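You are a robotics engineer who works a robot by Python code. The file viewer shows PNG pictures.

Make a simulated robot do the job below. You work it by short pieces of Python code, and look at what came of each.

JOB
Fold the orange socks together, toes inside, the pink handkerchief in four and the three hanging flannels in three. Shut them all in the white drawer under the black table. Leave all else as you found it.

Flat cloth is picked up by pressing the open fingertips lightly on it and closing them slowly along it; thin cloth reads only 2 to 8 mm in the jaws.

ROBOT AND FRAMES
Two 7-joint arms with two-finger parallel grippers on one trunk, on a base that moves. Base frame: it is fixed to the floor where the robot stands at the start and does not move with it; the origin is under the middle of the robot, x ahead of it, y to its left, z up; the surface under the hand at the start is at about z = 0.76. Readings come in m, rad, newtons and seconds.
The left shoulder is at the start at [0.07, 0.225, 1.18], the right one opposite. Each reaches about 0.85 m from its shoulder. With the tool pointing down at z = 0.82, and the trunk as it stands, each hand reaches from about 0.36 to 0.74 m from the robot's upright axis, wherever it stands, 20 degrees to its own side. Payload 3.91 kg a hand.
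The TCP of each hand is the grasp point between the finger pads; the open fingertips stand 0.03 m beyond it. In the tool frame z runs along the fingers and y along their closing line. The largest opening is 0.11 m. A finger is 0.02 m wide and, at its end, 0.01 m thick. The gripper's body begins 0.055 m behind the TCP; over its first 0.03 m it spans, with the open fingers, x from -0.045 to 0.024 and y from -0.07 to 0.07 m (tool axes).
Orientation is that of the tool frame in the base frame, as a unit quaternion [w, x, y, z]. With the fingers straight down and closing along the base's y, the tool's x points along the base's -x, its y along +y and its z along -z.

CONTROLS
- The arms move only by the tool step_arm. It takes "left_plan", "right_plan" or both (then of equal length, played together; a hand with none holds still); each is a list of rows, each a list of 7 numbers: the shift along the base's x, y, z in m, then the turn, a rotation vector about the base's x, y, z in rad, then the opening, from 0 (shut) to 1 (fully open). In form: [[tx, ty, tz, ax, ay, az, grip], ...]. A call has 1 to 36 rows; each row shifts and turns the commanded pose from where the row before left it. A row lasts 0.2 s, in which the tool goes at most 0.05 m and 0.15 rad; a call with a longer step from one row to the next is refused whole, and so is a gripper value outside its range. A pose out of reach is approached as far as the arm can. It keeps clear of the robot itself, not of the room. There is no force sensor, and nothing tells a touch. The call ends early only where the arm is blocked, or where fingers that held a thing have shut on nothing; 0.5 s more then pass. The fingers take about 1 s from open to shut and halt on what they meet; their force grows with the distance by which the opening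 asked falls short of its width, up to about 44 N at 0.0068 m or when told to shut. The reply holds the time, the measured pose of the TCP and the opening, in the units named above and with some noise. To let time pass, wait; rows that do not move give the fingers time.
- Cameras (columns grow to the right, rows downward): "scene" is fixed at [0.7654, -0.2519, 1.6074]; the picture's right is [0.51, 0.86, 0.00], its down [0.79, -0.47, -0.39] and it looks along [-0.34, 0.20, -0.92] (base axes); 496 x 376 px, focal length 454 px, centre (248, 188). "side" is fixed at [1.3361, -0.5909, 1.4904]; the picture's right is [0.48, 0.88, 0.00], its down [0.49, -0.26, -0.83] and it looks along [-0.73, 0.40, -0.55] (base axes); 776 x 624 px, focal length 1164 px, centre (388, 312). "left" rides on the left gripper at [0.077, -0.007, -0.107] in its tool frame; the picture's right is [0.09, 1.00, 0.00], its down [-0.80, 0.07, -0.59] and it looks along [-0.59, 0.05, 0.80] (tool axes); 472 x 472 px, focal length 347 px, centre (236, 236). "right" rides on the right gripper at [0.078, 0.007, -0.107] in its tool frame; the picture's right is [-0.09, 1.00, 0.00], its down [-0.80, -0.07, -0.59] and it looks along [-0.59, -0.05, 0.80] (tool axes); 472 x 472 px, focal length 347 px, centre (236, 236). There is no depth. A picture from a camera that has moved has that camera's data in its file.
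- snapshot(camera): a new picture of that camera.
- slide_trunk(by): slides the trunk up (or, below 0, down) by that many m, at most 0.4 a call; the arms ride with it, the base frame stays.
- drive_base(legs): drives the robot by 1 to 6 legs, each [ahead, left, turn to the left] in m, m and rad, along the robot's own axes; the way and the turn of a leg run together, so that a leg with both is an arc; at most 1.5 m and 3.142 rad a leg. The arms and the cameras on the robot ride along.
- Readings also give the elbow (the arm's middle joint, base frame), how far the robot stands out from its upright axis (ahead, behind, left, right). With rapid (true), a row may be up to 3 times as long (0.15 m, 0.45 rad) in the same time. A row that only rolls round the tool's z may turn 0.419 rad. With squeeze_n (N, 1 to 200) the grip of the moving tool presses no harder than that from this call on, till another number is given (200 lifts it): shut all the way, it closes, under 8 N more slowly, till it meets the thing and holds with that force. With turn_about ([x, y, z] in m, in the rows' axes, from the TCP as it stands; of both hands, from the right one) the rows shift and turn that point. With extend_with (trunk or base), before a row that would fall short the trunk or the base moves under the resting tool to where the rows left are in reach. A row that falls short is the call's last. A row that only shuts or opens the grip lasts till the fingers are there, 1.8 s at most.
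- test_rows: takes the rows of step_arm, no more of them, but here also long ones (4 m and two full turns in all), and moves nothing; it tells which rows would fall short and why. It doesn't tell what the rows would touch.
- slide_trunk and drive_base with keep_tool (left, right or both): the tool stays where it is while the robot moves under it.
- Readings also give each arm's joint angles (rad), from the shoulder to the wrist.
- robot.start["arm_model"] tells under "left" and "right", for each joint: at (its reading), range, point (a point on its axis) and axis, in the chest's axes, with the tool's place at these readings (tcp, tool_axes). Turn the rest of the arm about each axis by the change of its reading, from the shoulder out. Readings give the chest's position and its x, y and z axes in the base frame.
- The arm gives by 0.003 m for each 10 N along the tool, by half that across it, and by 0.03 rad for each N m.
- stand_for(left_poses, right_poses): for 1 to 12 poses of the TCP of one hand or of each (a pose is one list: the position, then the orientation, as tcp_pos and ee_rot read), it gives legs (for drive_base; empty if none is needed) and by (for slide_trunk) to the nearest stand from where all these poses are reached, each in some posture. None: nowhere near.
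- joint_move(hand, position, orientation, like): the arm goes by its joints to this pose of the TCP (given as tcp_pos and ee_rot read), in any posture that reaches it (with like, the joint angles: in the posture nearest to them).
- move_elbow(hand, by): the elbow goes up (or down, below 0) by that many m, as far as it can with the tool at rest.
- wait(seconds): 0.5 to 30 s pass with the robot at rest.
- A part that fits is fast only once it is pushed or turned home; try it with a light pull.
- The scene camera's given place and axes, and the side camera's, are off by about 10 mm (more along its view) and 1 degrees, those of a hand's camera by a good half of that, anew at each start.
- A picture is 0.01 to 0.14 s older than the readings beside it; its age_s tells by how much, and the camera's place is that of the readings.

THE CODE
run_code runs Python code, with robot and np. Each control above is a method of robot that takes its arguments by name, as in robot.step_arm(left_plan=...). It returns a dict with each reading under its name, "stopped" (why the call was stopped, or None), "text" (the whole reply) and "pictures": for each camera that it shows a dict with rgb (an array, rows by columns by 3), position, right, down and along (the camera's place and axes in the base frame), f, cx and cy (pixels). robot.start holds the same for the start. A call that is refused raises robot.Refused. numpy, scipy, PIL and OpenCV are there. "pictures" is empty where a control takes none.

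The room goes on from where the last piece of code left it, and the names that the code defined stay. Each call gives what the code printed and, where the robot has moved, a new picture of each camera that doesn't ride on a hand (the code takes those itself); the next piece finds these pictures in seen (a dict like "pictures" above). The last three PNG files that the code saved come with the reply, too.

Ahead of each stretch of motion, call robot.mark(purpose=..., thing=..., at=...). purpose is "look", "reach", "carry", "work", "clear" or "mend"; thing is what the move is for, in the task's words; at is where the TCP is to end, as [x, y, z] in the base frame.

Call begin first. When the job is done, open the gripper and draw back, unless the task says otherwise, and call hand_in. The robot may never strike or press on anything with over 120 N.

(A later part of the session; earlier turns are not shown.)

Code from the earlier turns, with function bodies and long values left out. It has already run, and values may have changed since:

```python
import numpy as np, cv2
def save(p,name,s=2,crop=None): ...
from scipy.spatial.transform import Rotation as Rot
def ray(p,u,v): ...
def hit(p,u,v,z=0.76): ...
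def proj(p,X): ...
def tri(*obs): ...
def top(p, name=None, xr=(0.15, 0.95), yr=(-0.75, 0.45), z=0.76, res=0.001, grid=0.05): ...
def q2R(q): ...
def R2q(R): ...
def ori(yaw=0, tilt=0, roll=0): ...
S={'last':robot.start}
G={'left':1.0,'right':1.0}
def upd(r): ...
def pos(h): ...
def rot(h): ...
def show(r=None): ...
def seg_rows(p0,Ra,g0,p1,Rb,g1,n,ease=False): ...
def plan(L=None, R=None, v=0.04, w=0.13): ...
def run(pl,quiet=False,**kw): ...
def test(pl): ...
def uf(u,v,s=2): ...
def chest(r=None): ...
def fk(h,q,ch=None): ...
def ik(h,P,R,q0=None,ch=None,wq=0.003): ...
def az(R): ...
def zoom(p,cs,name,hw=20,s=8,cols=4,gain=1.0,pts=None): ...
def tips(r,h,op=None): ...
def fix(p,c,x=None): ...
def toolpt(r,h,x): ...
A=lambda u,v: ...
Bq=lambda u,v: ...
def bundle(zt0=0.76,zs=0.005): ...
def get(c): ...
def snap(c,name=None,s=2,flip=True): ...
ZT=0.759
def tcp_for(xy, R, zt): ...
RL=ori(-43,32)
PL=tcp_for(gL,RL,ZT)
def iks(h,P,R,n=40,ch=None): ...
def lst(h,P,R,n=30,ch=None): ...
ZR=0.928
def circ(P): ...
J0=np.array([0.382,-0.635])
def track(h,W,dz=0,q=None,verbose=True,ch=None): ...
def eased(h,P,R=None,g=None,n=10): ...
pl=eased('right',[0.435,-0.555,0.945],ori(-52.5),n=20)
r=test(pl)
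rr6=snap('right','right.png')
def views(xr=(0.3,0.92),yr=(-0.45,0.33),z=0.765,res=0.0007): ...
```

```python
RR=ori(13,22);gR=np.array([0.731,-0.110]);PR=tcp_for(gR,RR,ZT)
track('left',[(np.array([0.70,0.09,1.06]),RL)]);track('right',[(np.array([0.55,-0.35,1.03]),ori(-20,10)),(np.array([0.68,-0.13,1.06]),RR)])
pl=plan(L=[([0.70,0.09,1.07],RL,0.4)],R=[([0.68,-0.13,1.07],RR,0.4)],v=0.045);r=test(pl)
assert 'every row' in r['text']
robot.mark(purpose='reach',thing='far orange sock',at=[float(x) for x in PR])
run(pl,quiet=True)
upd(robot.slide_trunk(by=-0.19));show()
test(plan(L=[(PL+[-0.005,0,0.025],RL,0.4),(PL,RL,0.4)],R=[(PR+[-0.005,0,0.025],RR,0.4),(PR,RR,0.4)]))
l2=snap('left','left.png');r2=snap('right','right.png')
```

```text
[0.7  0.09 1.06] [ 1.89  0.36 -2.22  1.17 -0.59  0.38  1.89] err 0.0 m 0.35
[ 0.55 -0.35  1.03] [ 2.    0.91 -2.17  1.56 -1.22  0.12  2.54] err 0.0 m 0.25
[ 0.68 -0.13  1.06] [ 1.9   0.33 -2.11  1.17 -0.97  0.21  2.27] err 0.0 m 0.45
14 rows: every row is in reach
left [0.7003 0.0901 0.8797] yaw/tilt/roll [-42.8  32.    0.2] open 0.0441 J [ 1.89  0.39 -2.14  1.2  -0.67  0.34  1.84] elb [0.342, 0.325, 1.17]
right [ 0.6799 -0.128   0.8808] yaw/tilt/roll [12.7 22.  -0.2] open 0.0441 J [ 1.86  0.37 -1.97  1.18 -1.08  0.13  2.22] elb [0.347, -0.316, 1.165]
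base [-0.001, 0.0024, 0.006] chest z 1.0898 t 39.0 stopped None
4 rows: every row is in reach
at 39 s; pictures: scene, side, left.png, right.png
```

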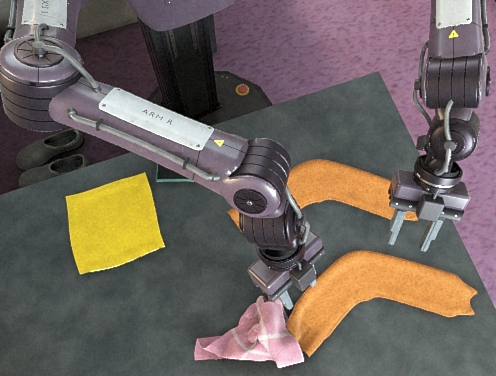

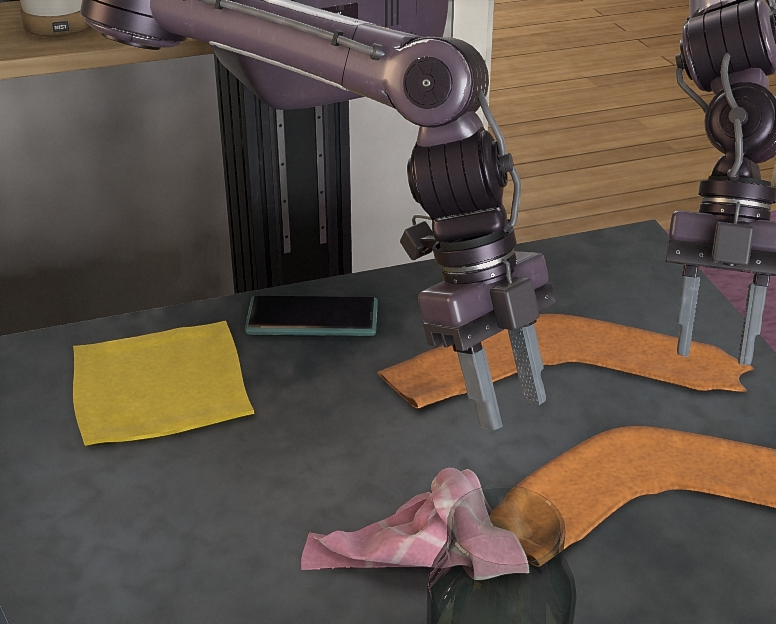

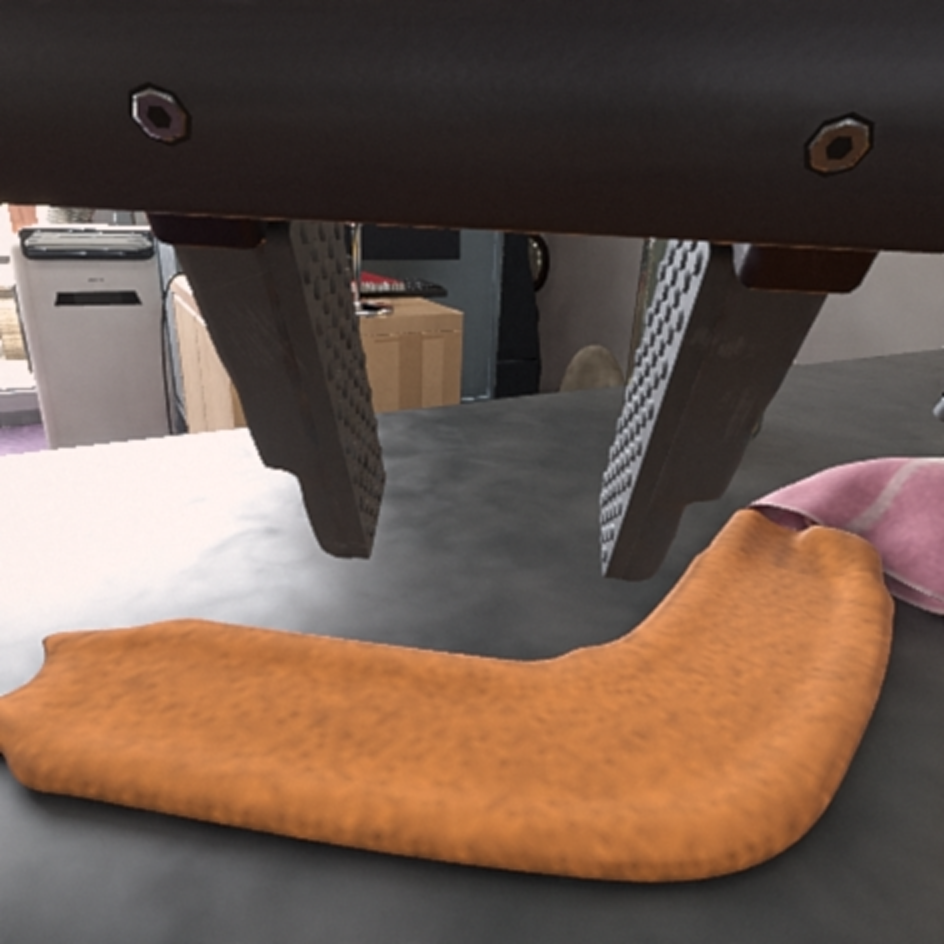

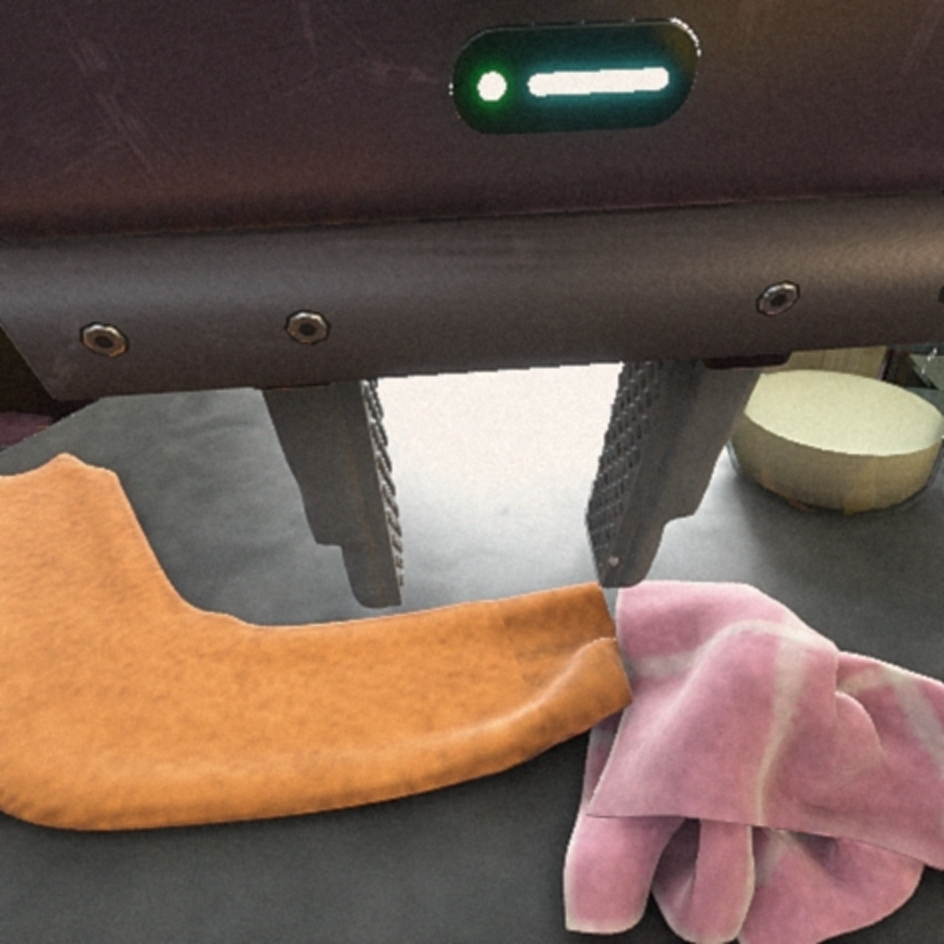

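```python
def tipz(h,r=None):
    r=r or S['last'];return tips(r,h)[:,2].min()
up=np.array([0,0,1.0])
run(plan(L=[(PL+[-0.004,0,0.025],RL,0.4),(PL+0.008*up,RL,0.4,0.01),(PL+0.001*up,RL,0.4,0.003)],R=[(PR+[-0.004,0,0.025],RR,0.4),(PR+0.008*up,RR,0.4,0.01),(PR+0.001*up,RR,0.4,0.003)]))
print(PL+0.001*up,PR+0.001*up,tipz('left'),tipz('right'))
l2=snap('left','left.png');r2=snap('right','right.png')
```

```text
left [0.7651 0.071  0.7923] yaw/tilt/roll [-43.3  32.4   0.1] open 0.0441 J [ 1.59  0.07 -2.2   0.56 -0.55  0.53  1.74] elb [0.371, 0.231, 1.083]
right [ 0.7299 -0.1106  0.7945] yaw/tilt/roll [12.9 22.3  0.3] open 0.0441 J [ 1.64  0.14 -2.03  0.74 -0.94  0.2   2.08] elb [0.369, -0.249, 1.101]
base [-0.001, 0.0024, 0.006] chest z 1.09 t 40.7 stopped None
[0.76357548 0.07105845 0.79074064] [ 0.72908404 -0.11044233  0.79156158] 0.7615539023490936 0.762815929251309
at 41 s; pictures: scene, side, left.png, right.png
```

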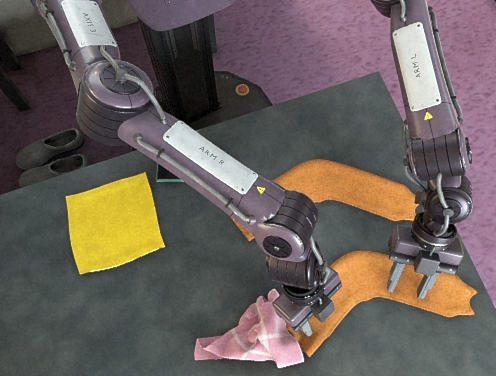

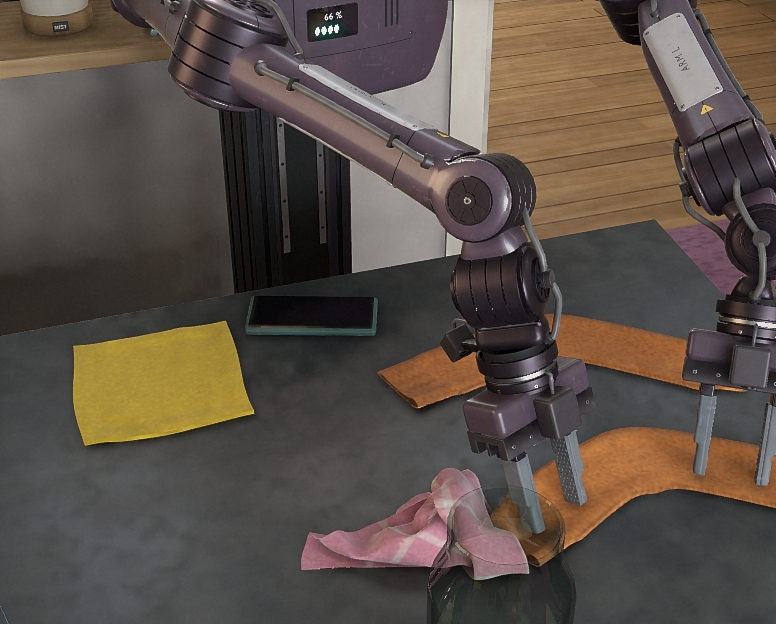

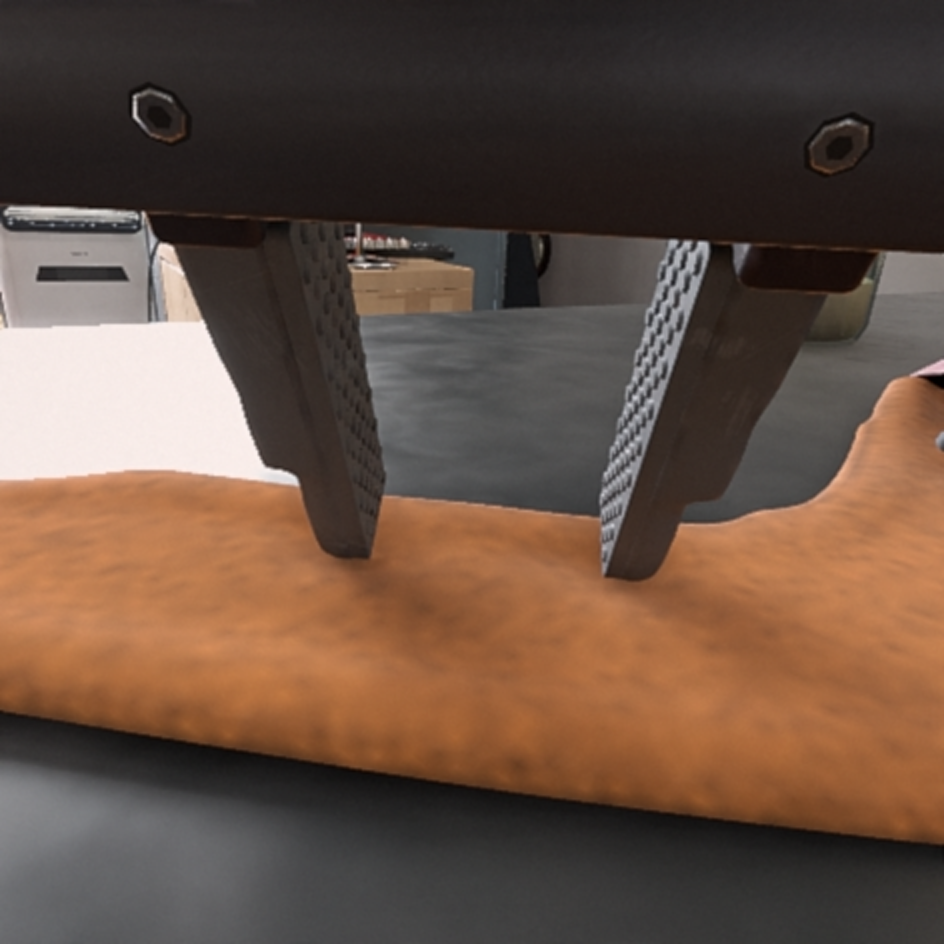

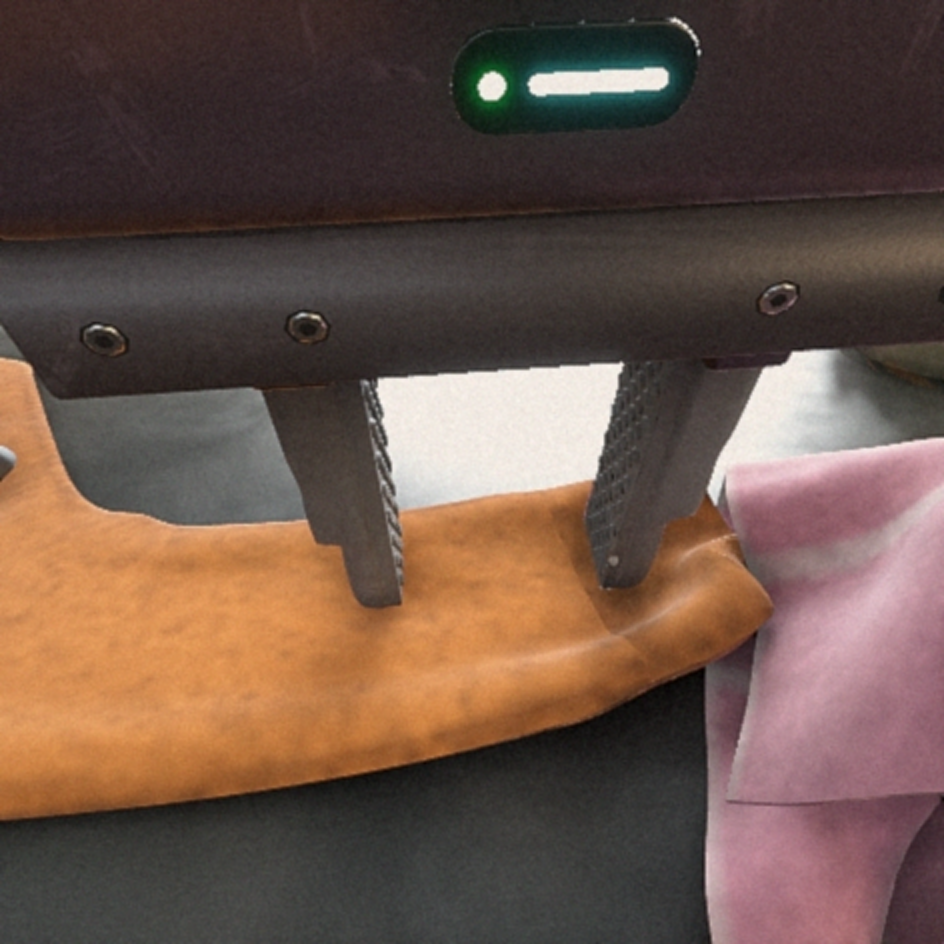

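```python
def close_rows(g0,n=8,dz=0.0): return [[0,0,dz/n,0,0,0,float(g0*(1-(i+1)/n))] for i in range(n)]+[[0,0,0,0,0,0,0.0]]*2
run({'left_plan':close_rows(0.4,8,0.0),'right_plan':close_rows(0.4,8,0.001)})
robot.mark(purpose='carry',thing='far orange sock',at=[0.58,0.10,0.80])
rows=[[-0.004,0,0.01,0,0,0,0]]*4
run({'left_plan':rows,'right_plan':rows})
l2=snap('left','left.png');r2=snap('right','right.png')
```

```text
left [0.7654 0.0709 0.7923] yaw/tilt/roll [-42.9  32.6  -0.3] open 0.0027 J [ 1.58  0.07 -2.2   0.55 -0.55  0.53  1.74] elb [0.37, 0.23, 1.081]
right [ 0.7298 -0.11    0.7946] yaw/tilt/roll [13.2 22.3 -0. ] open 0.003 J [ 1.64  0.14 -2.03  0.74 -0.94  0.2   2.08] elb [0.37, -0.248, 1.101]
base [-0.001, 0.0024, 0.006] chest z 1.0898 t 45.5 stopped None
left [0.748  0.0706 0.8298] yaw/tilt/roll [-43.2  32.3   0.2] open 0.0027 J [ 1.7   0.19 -2.13  0.81 -0.63  0.43  1.75] elb [0.367, 0.265, 1.118]
right [ 0.7128 -0.1117  0.831 ] yaw/tilt/roll [13.2 22.1 -0. ] open 0.003 J [ 1.75  0.22 -2.03  0.94 -0.98  0.18  2.16] elb [0.363, -0.274, 1.132]
base [-0.001, 0.0024, 0.006] chest z 1.0884 t 47.5 stopped None
at 48 s; pictures: scene, side, left.png, right.png
```

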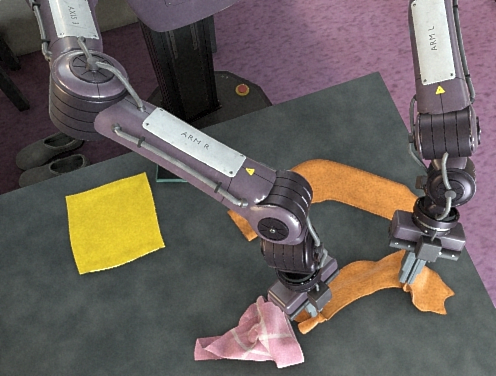

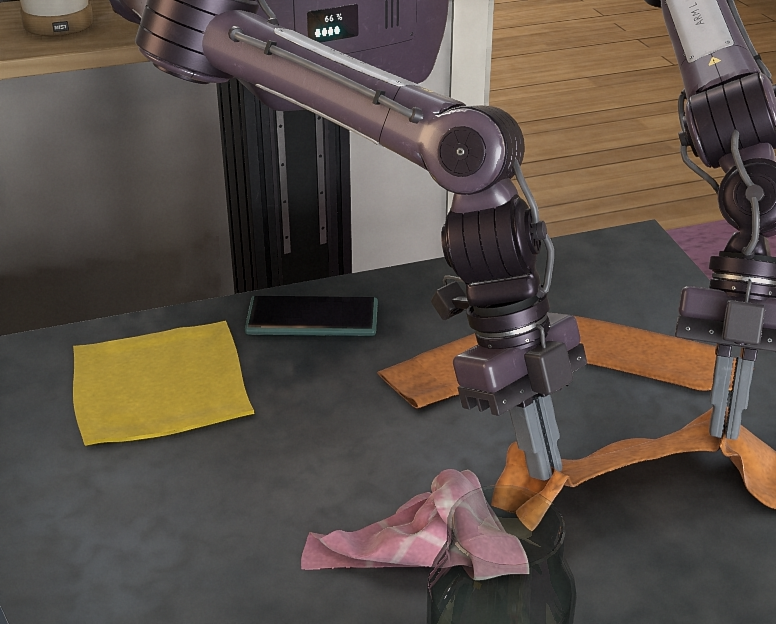

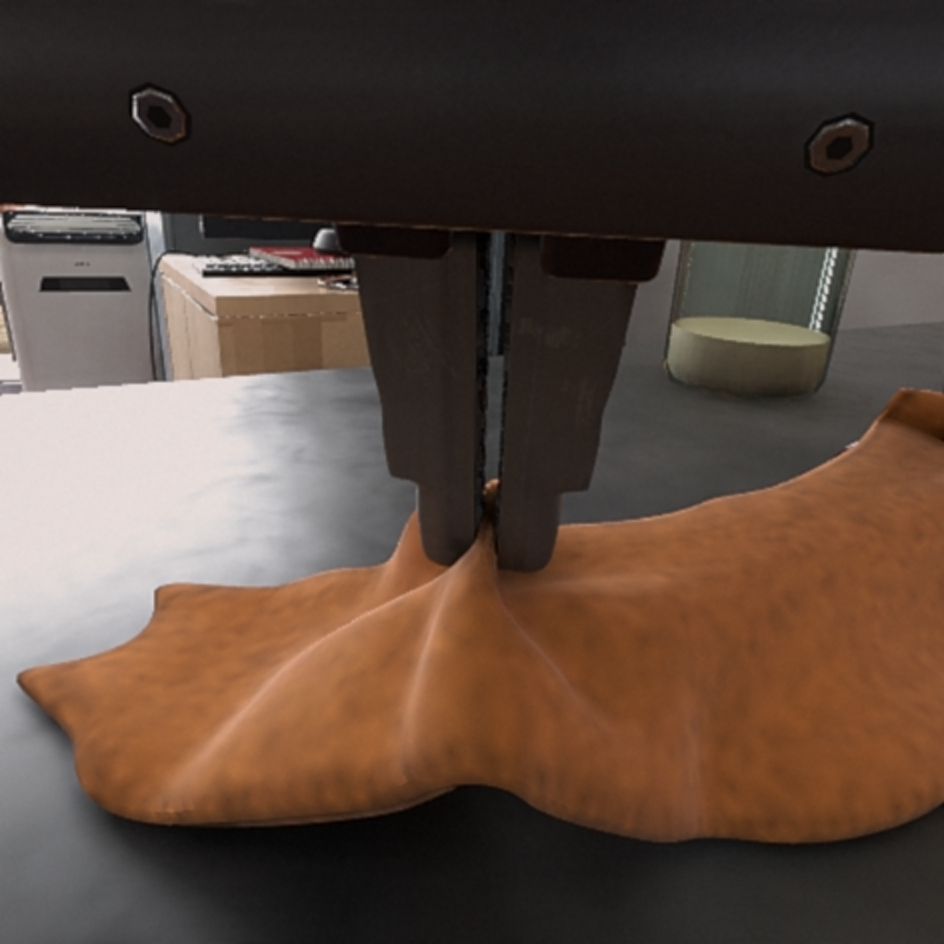

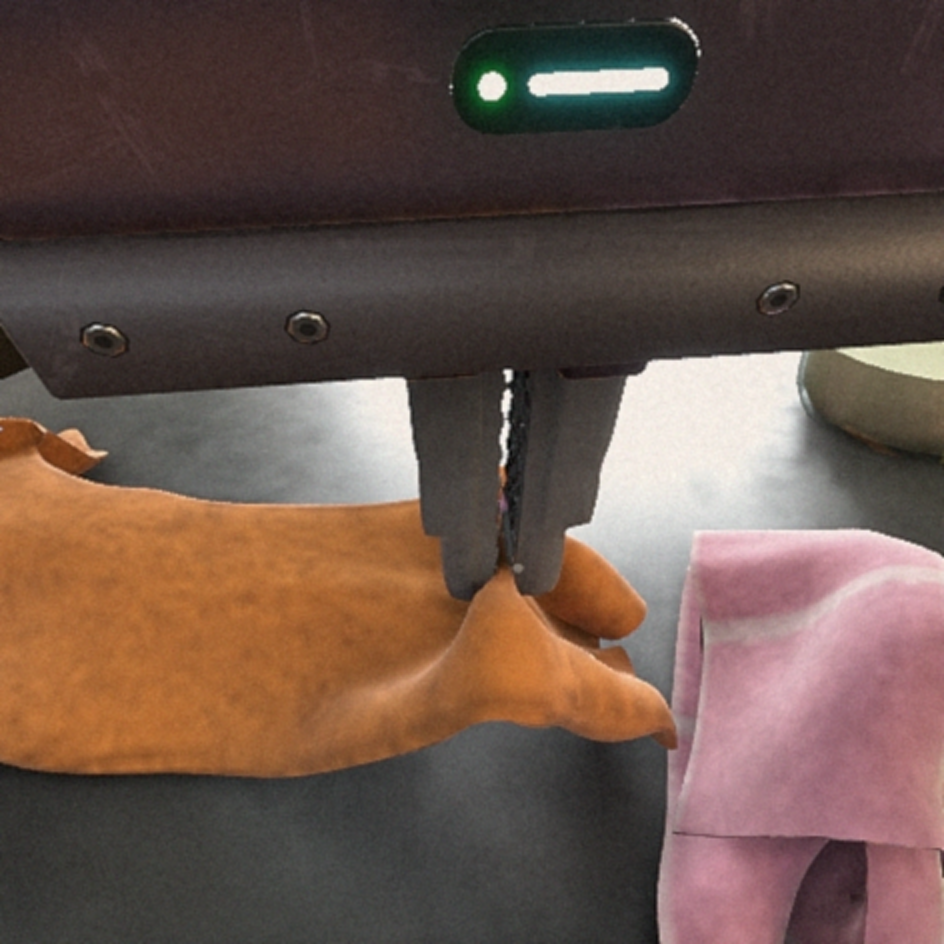

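```python
CMD={'left':[PL+[-0.016,0,0.041],RL],'right':[PR+[-0.016,0,0.042],RR]}
def meas(h): return np.array(S['last'][h+'_tcp_pos']),q2R(S['last'][h+'_ee_rot'])
def pos(h): return CMD[h][0].copy()
def rot(h): return CMD[h][1]
def resync(hs=('left','right')):
    for h in hs: CMD[h]=list(meas(h))
def run(pl,quiet=False,**kw):
    n=len(next(iter(pl.values())))
    for i in range(0,n,36):
        r=upd(robot.step_arm(**{k:v[i:i+36] for k,v in pl.items()},**kw))
        for k,v in pl.items():
            h=k[:-5];G[h]=v[min(i+35,n-1)][6]
            for row in v[i:i+36]: CMD[h]=[CMD[h][0]+row[:3],Rot.from_rotvec(row[3:6])*CMD[h][1]]
        if r['stopped']:
            print('STOPPED',r['stopped'],r['text']);resync([k[:-5] for k in pl]);break
    for k in pl:
        h=k[:-5];e=meas(h)[0]-CMD[h][0]
        if not quiet or np.linalg.norm(e)>0.004: print(h,'lag mm',(e*1000).round(1),'tipz',round(tipz(h),4))
    if not quiet: show(r)
    return r
def go(L=None,R=None,v=0.04,w=0.13,quiet=False,**kw):
    pl=plan(L,R,v,w);r=robot.test_rows(**{k:x[:36] for k,x in pl.items()})
    if 'every row' not in r['text']: print('NOT RUN:',r['text']);raise RuntimeError('short')
    return run(pl,quiet,**kw)
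RL2=ori(-48,32);RR2=ori(4,22)
TL=tcp_for([0.567,0.099],RL2,0.772);TR=tcp_for([0.507,-0.077],RR2,0.772)
d=np.array([0.75,0.66,0])
go(L=[([0.715,0.085,0.89],None,0),(TL+0.05*d+[0.035,0,0.125],RL2,0),(TL+0.05*d+[0,0,0.105],RL2,0)],
   R=[([0.675,-0.095,0.89],None,0),(TR+0.05*d+[0.035,0,0.125],RR2,0),(TR+0.05*d+[0,0,0.105],RR2,0)],v=0.025)
l2=snap('left','left.png');r2=snap('right','right.png')
```

```text
left lag mm [-0.6  0.3 -0.5] tipz 0.8765
right lag mm [-1.1 -1.1 -1.7] tipz 0.8753
left [0.5989 0.1378 0.9072] yaw/tilt/roll [-48.3  32.4  -0.1] open 0.0027 J [ 2.02  0.78 -2.06  1.69 -0.79  0.23  1.75] elb [0.278, 0.423, 1.179]
right [ 0.5414 -0.0452  0.9069] yaw/tilt/roll [ 4.3 22.1 -0. ] open 0.003 J [ 1.93  0.38 -1.8   1.71 -1.31 -0.05  2.83] elb [0.338, -0.319, 1.187]
base [-0.001, 0.0024, 0.006] chest z 1.0893 t 50.0 stopped None
at 51 s; pictures: scene, side, left.png, right.png
```

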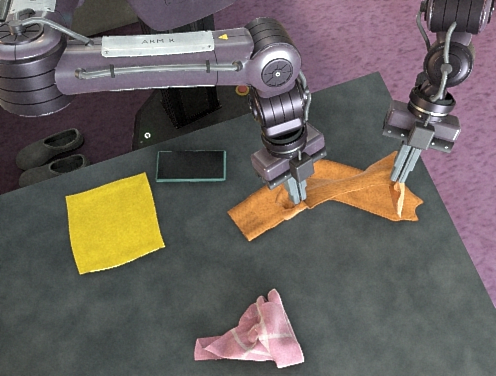

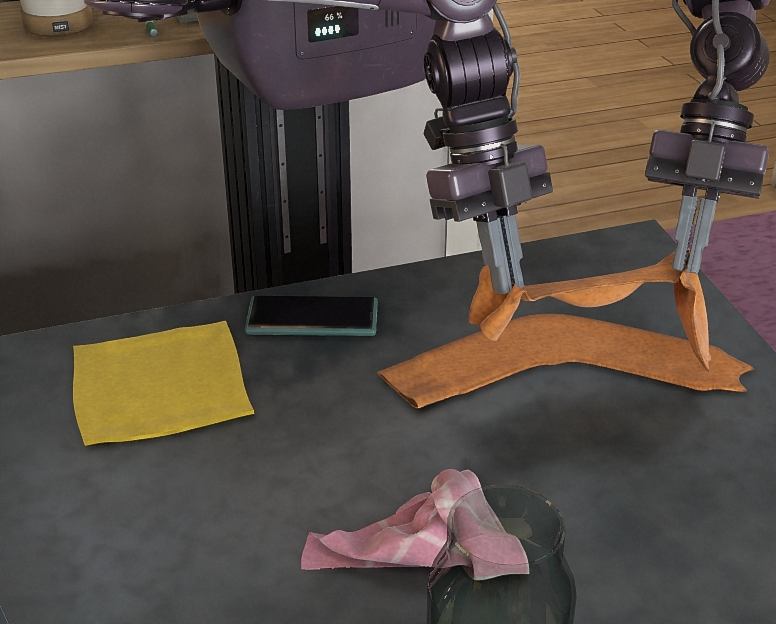

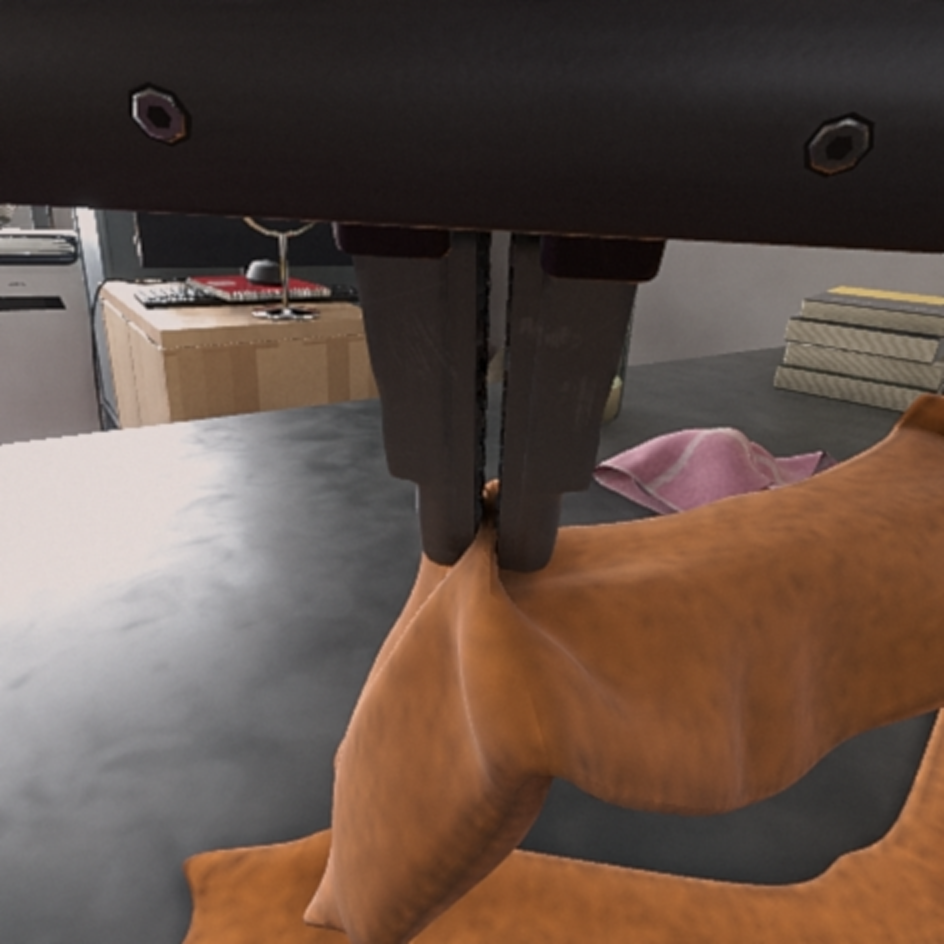

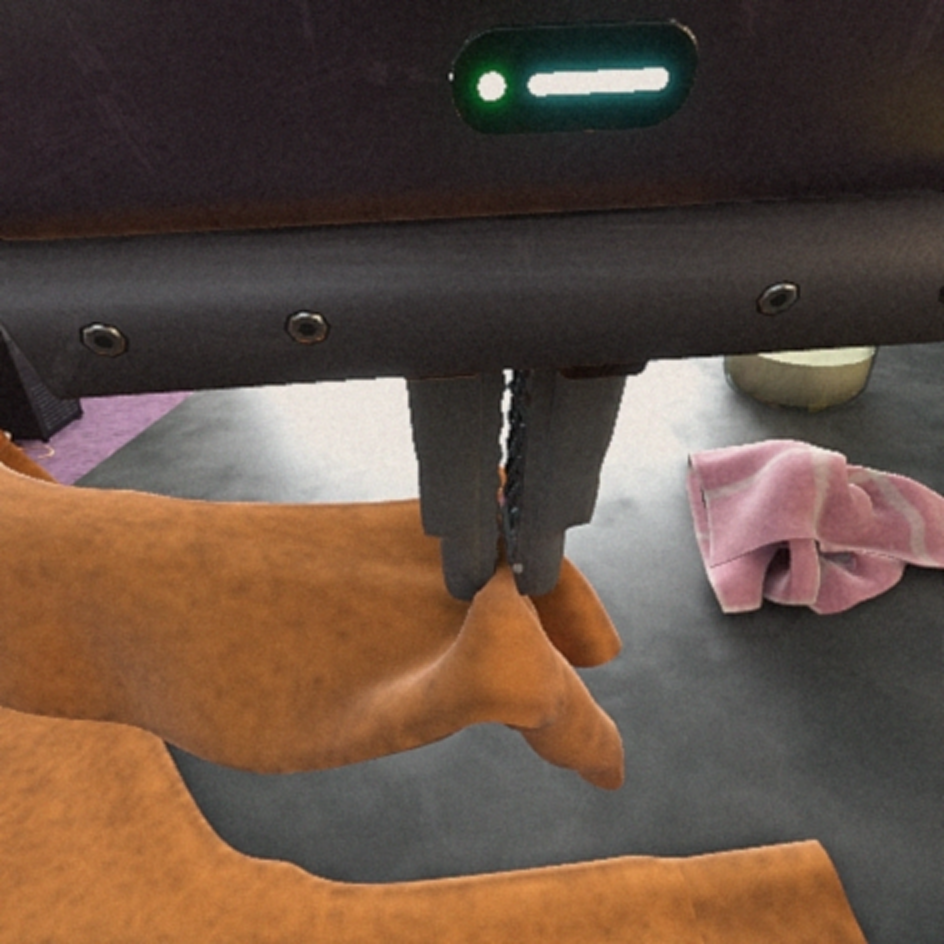

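```python
print(tri((get('side'),708,368),(get('scene'),401,217)))
offs=[(0.085*d+[0,0,0.098]),(0.08*d+[0,0,0.082]),(0.04*d+[0,0,0.058]),(0.0*d+[-0.004,-0.004,0.032]),(0*d+[0,0,0.0])]
offr=[o.copy() for o in offs];offr[3]=offr[3]+[0,-0.004,0]
go(L=[(TL+o,None,0) for o in offs],R=[(TR+o,None,0) for o in offr],v=0.015)
l2=snap('left','left.png');r2=snap('right','right.png')
```

```text
(array([0.65861709, 0.13176562, 0.79264666]), [array([ 0.5, -0.1]), array([-0.3,  0. ])])
left lag mm [-0.   0.6 -1. ] tipz 0.7709
right lag mm [-0.5 -1.  -1.9] tipz 0.7701
left [0.562  0.1051 0.8017] yaw/tilt/roll [-48.1  32.3  -0.3] open 0.0027 J [ 1.83  0.74 -2.12  1.78 -0.61  0.    1.77] elb [0.297, 0.416, 1.138]
right [ 0.5045 -0.0781  0.8017] yaw/tilt/roll [ 4.5 22.  -0.2] open 0.003 J [ 1.78  0.49 -1.94  1.88 -1.15 -0.28  2.86] elb [0.339, -0.35, 1.14]
base [-0.001, 0.0024, 0.006] chest z 1.089 t 54.7 stopped None
at 55 s; pictures: scene, side, left.png, right.png
```

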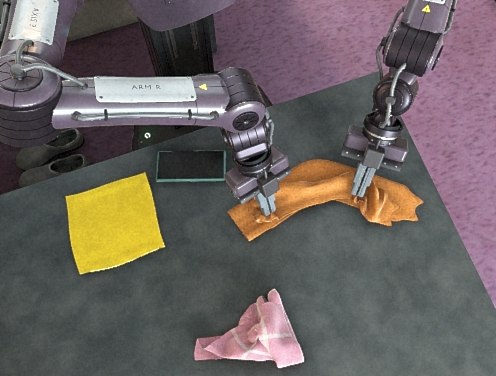

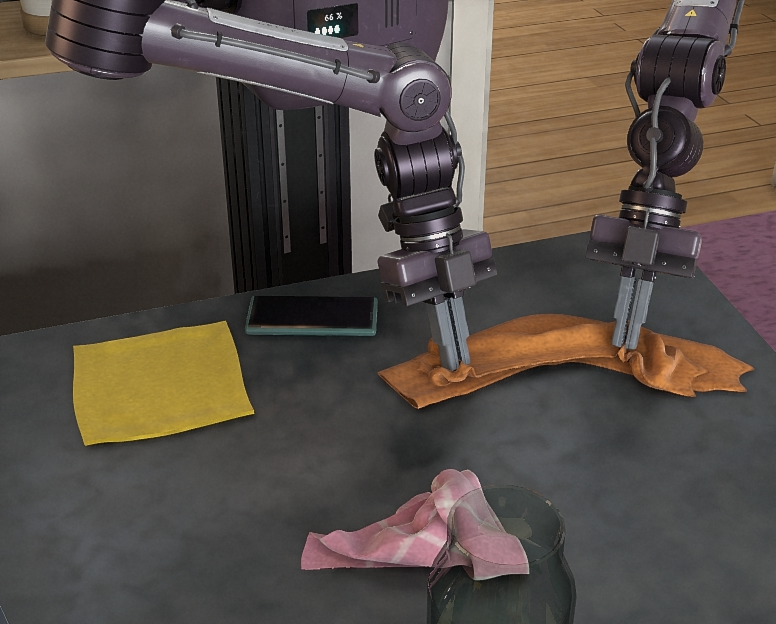

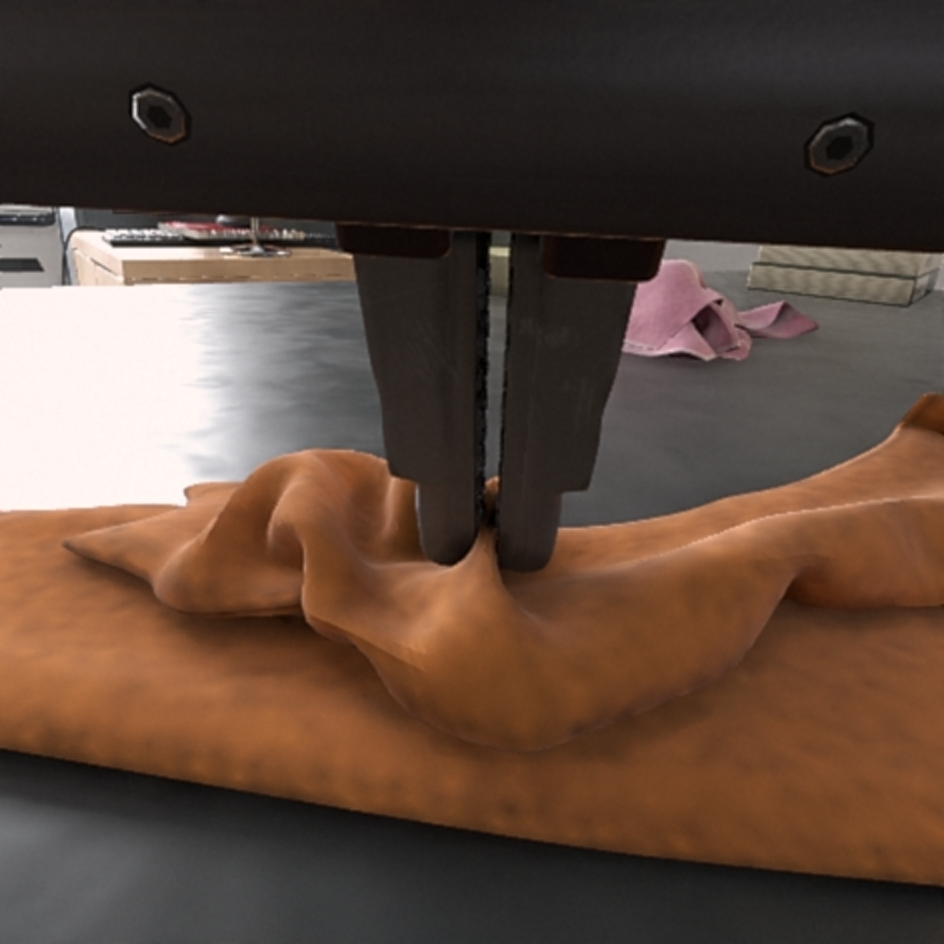

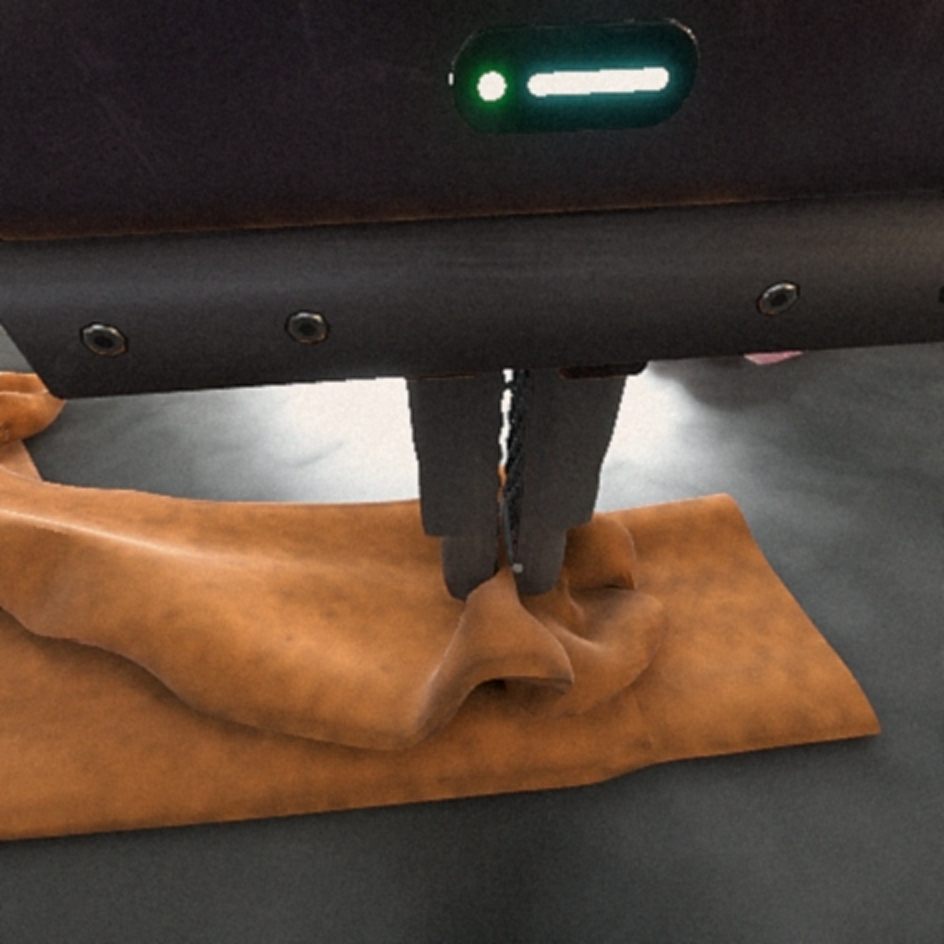

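```python
robot.mark(purpose='clear',thing='far orange sock',at=[0.56,0.13,0.89])
rows=[[0,0,-0.003,0,0,0,0]]+[[0,0,0,0,0,0,0.06*(i+1)] for i in range(7)]+[[0,0,0,0,0,0,0.42]]*2
run({'left_plan':rows,'right_plan':rows},quiet=True)
go(L=[(pos('left')+[0,0,0.03],None,0.42,0.015),([0.57,0.17,0.90],ori(-48,10),0.42)],R=[(pos('right')+[0,0,0.03],None,0.42,0.015),([0.49,-0.17,0.90],ori(8,10),0.42)])
l2=snap('left','left.png');r2=snap('right','right.png')
```

```text
left lag mm [ 0.2 -0.8 -0.4] tipz 0.8682
right lag mm [-0.2 -1.6 -1.9] tipz 0.8668
left [0.5702 0.1692 0.8996] yaw/tilt/roll [-48.2  10.1  -0.1] open 0.0467 J [ 2.1   0.57 -2.15  1.55 -1.11  0.43  1.72] elb [0.301, 0.373, 1.214]
right [ 0.4898 -0.1716  0.8981] yaw/tilt/roll [8.2 9.9 0.1] open 0.0467 J [ 2.11  0.73 -2.01  1.93 -1.27  0.2   2.6 ] elb [0.276, -0.412, 1.204]
base [-0.001, 0.0024, 0.006] chest z 1.0897 t 59.6 stopped None
at 60 s; pictures: scene, side, left.png, right.png
```

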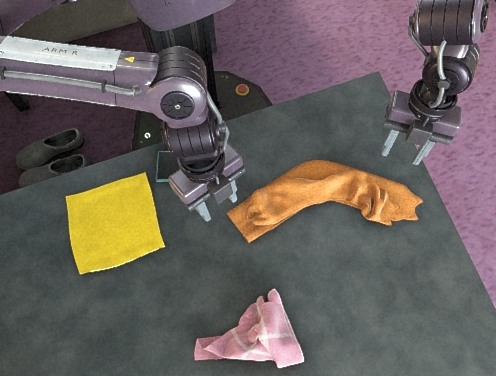

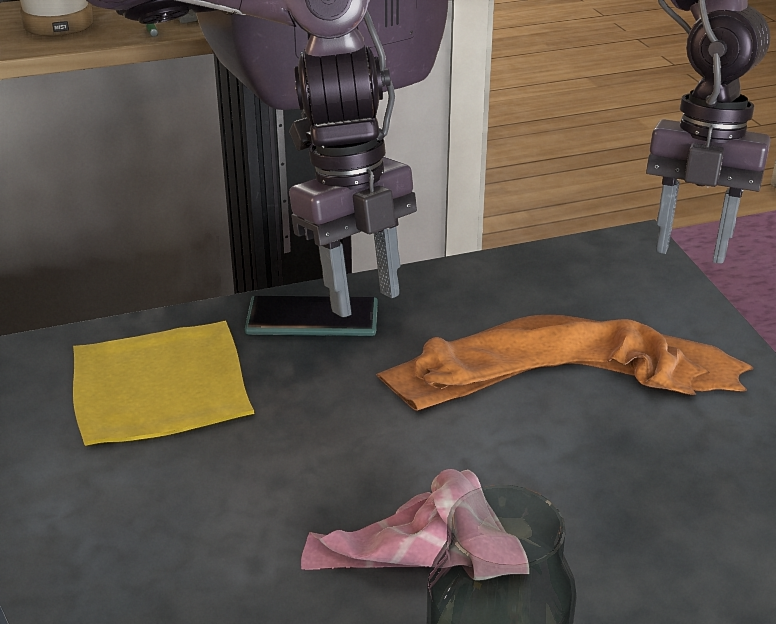

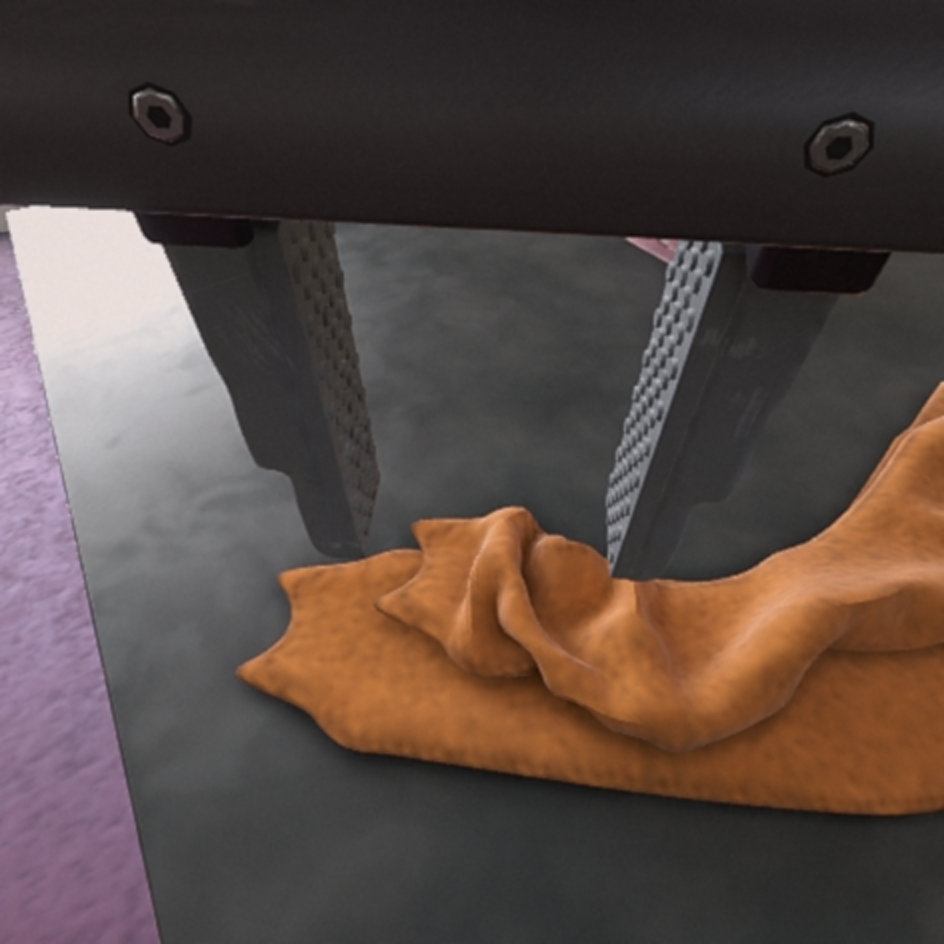

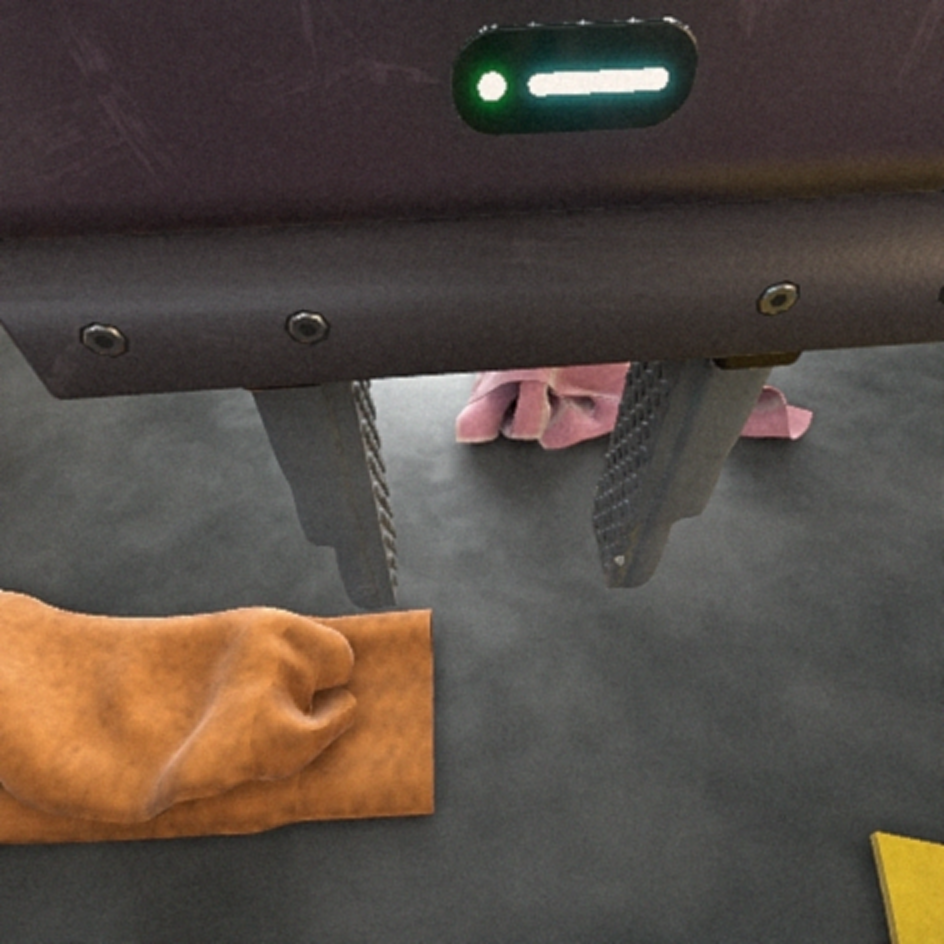

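```python
views(xr=(0.40,0.74),yr=(-0.22,0.27),z=0.772,res=0.0004)
```

```text
at 60 s; pictures: t1.png, t2.png
```

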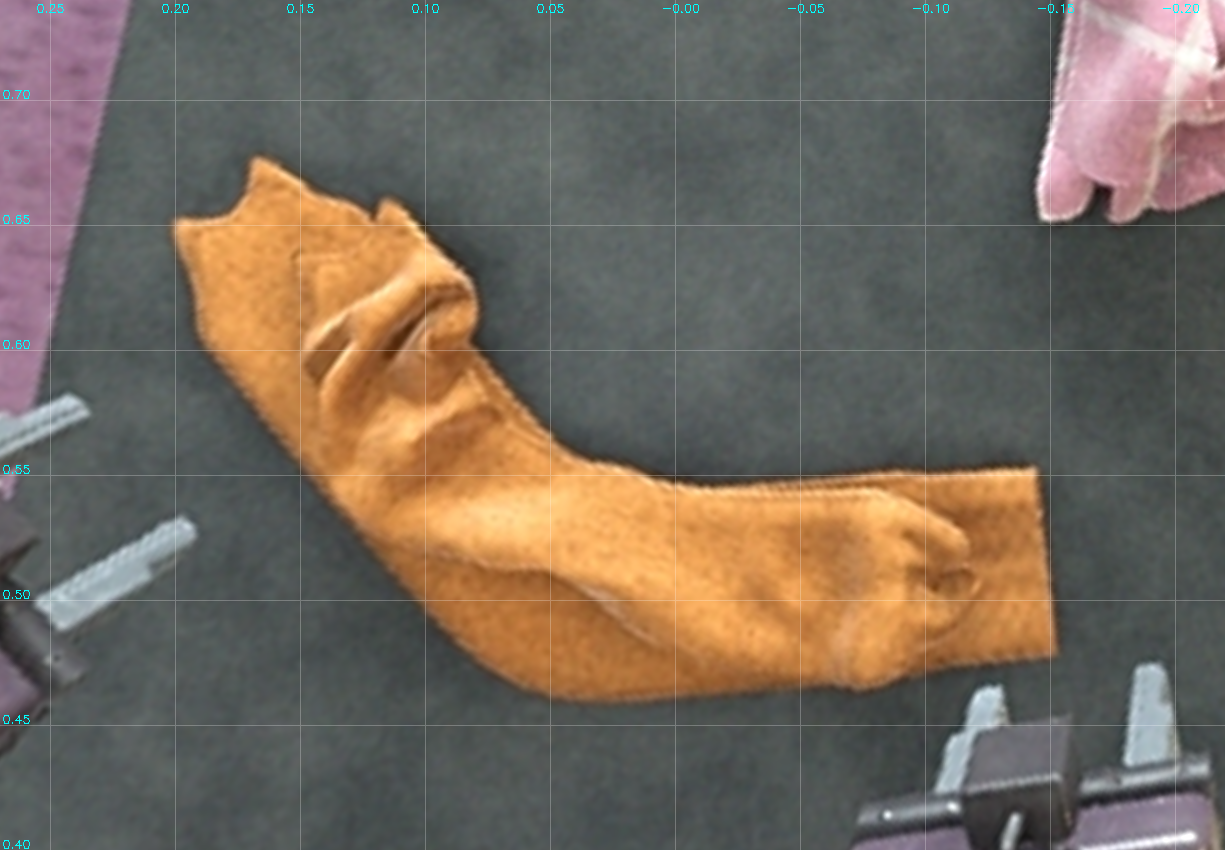

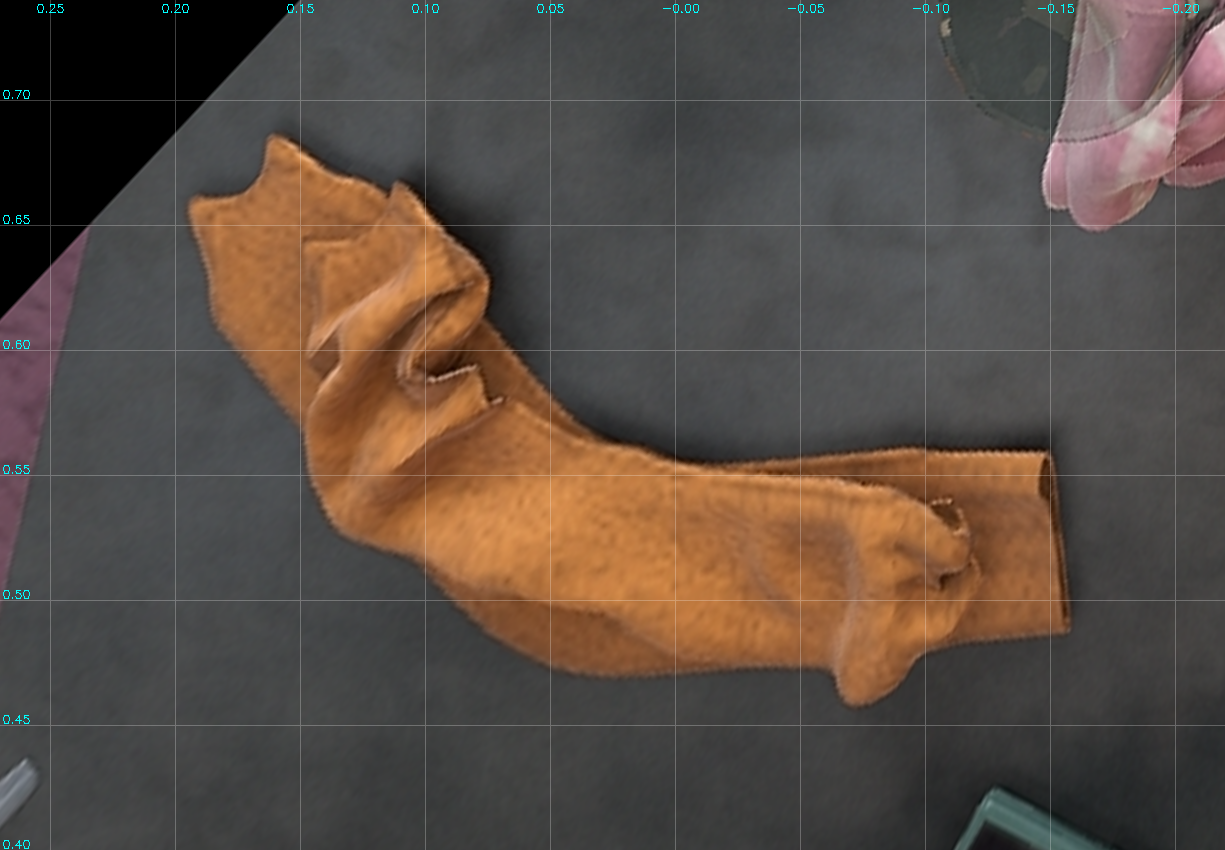

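```python
print('toe tips',tri((l2,*uf(413,522)),(get('side'),695,393)),tri((l2,*uf(377,606)),(get('side'),706,370)))
print('ridge',tri((l2,*uf(515,508)),(get('side'),643,386)))
Rg=ori(-55,18)
for dz in [0.21]:
    track('left',[(tcp_for([0.622,0.118],Rg,0.769),Rg),(np.array([0.55,0.0,1.05]),ori(-35,18)),(np.array([0.51,-0.14,1.16]),ori(-25,18)),(np.array([0.55,0.0,1.0]),ori(-25,18)),(np.array([0.65,0.17,0.81]),ori(-48,18))],dz)
top(l2,'t3.png',xr=(0.48,0.72),yr=(0.0,0.24),z=0.778,res=0.0003,grid=0.02);
```

```text
toe tips (array([0.65995767, 0.11930897, 0.76598115]), [array([-1. , -0.1]), array([0.8, 0.1])]) (array([0.63623446, 0.15460908, 0.76715344]), [array([-2.1, -0.1]), array([1.5, 0.1])])
ridge (array([0.6325804 , 0.08109616, 0.768263  ]), [array([-7.7,  0. ]), array([6.1, 1.4])])
[0.622 0.118 0.801] [ 1.36  0.22 -2.26  0.84 -0.53  0.32  1.52] err 0.0 m 0.3
[0.55 0.   1.05] [ 1.86  0.28 -1.95  1.55 -1.03  0.08  2.27] err 0.0 m 0.44
[ 0.51 -0.14  1.16] [ 2.07 -0.15 -1.83  1.29 -1.22  0.29  2.63] err 0.0 m 0.25
[0.55 0.   1.  ] [ 1.83  0.2  -2.08  1.53 -0.93  0.02  2.49] err 0.0 m 0.48
[0.65 0.17 0.81] [ 1.36  0.24 -2.32  0.74 -0.5   0.4   1.6 ] err 0.0 m 0.25
at 60 s; pictures: t3.png
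```

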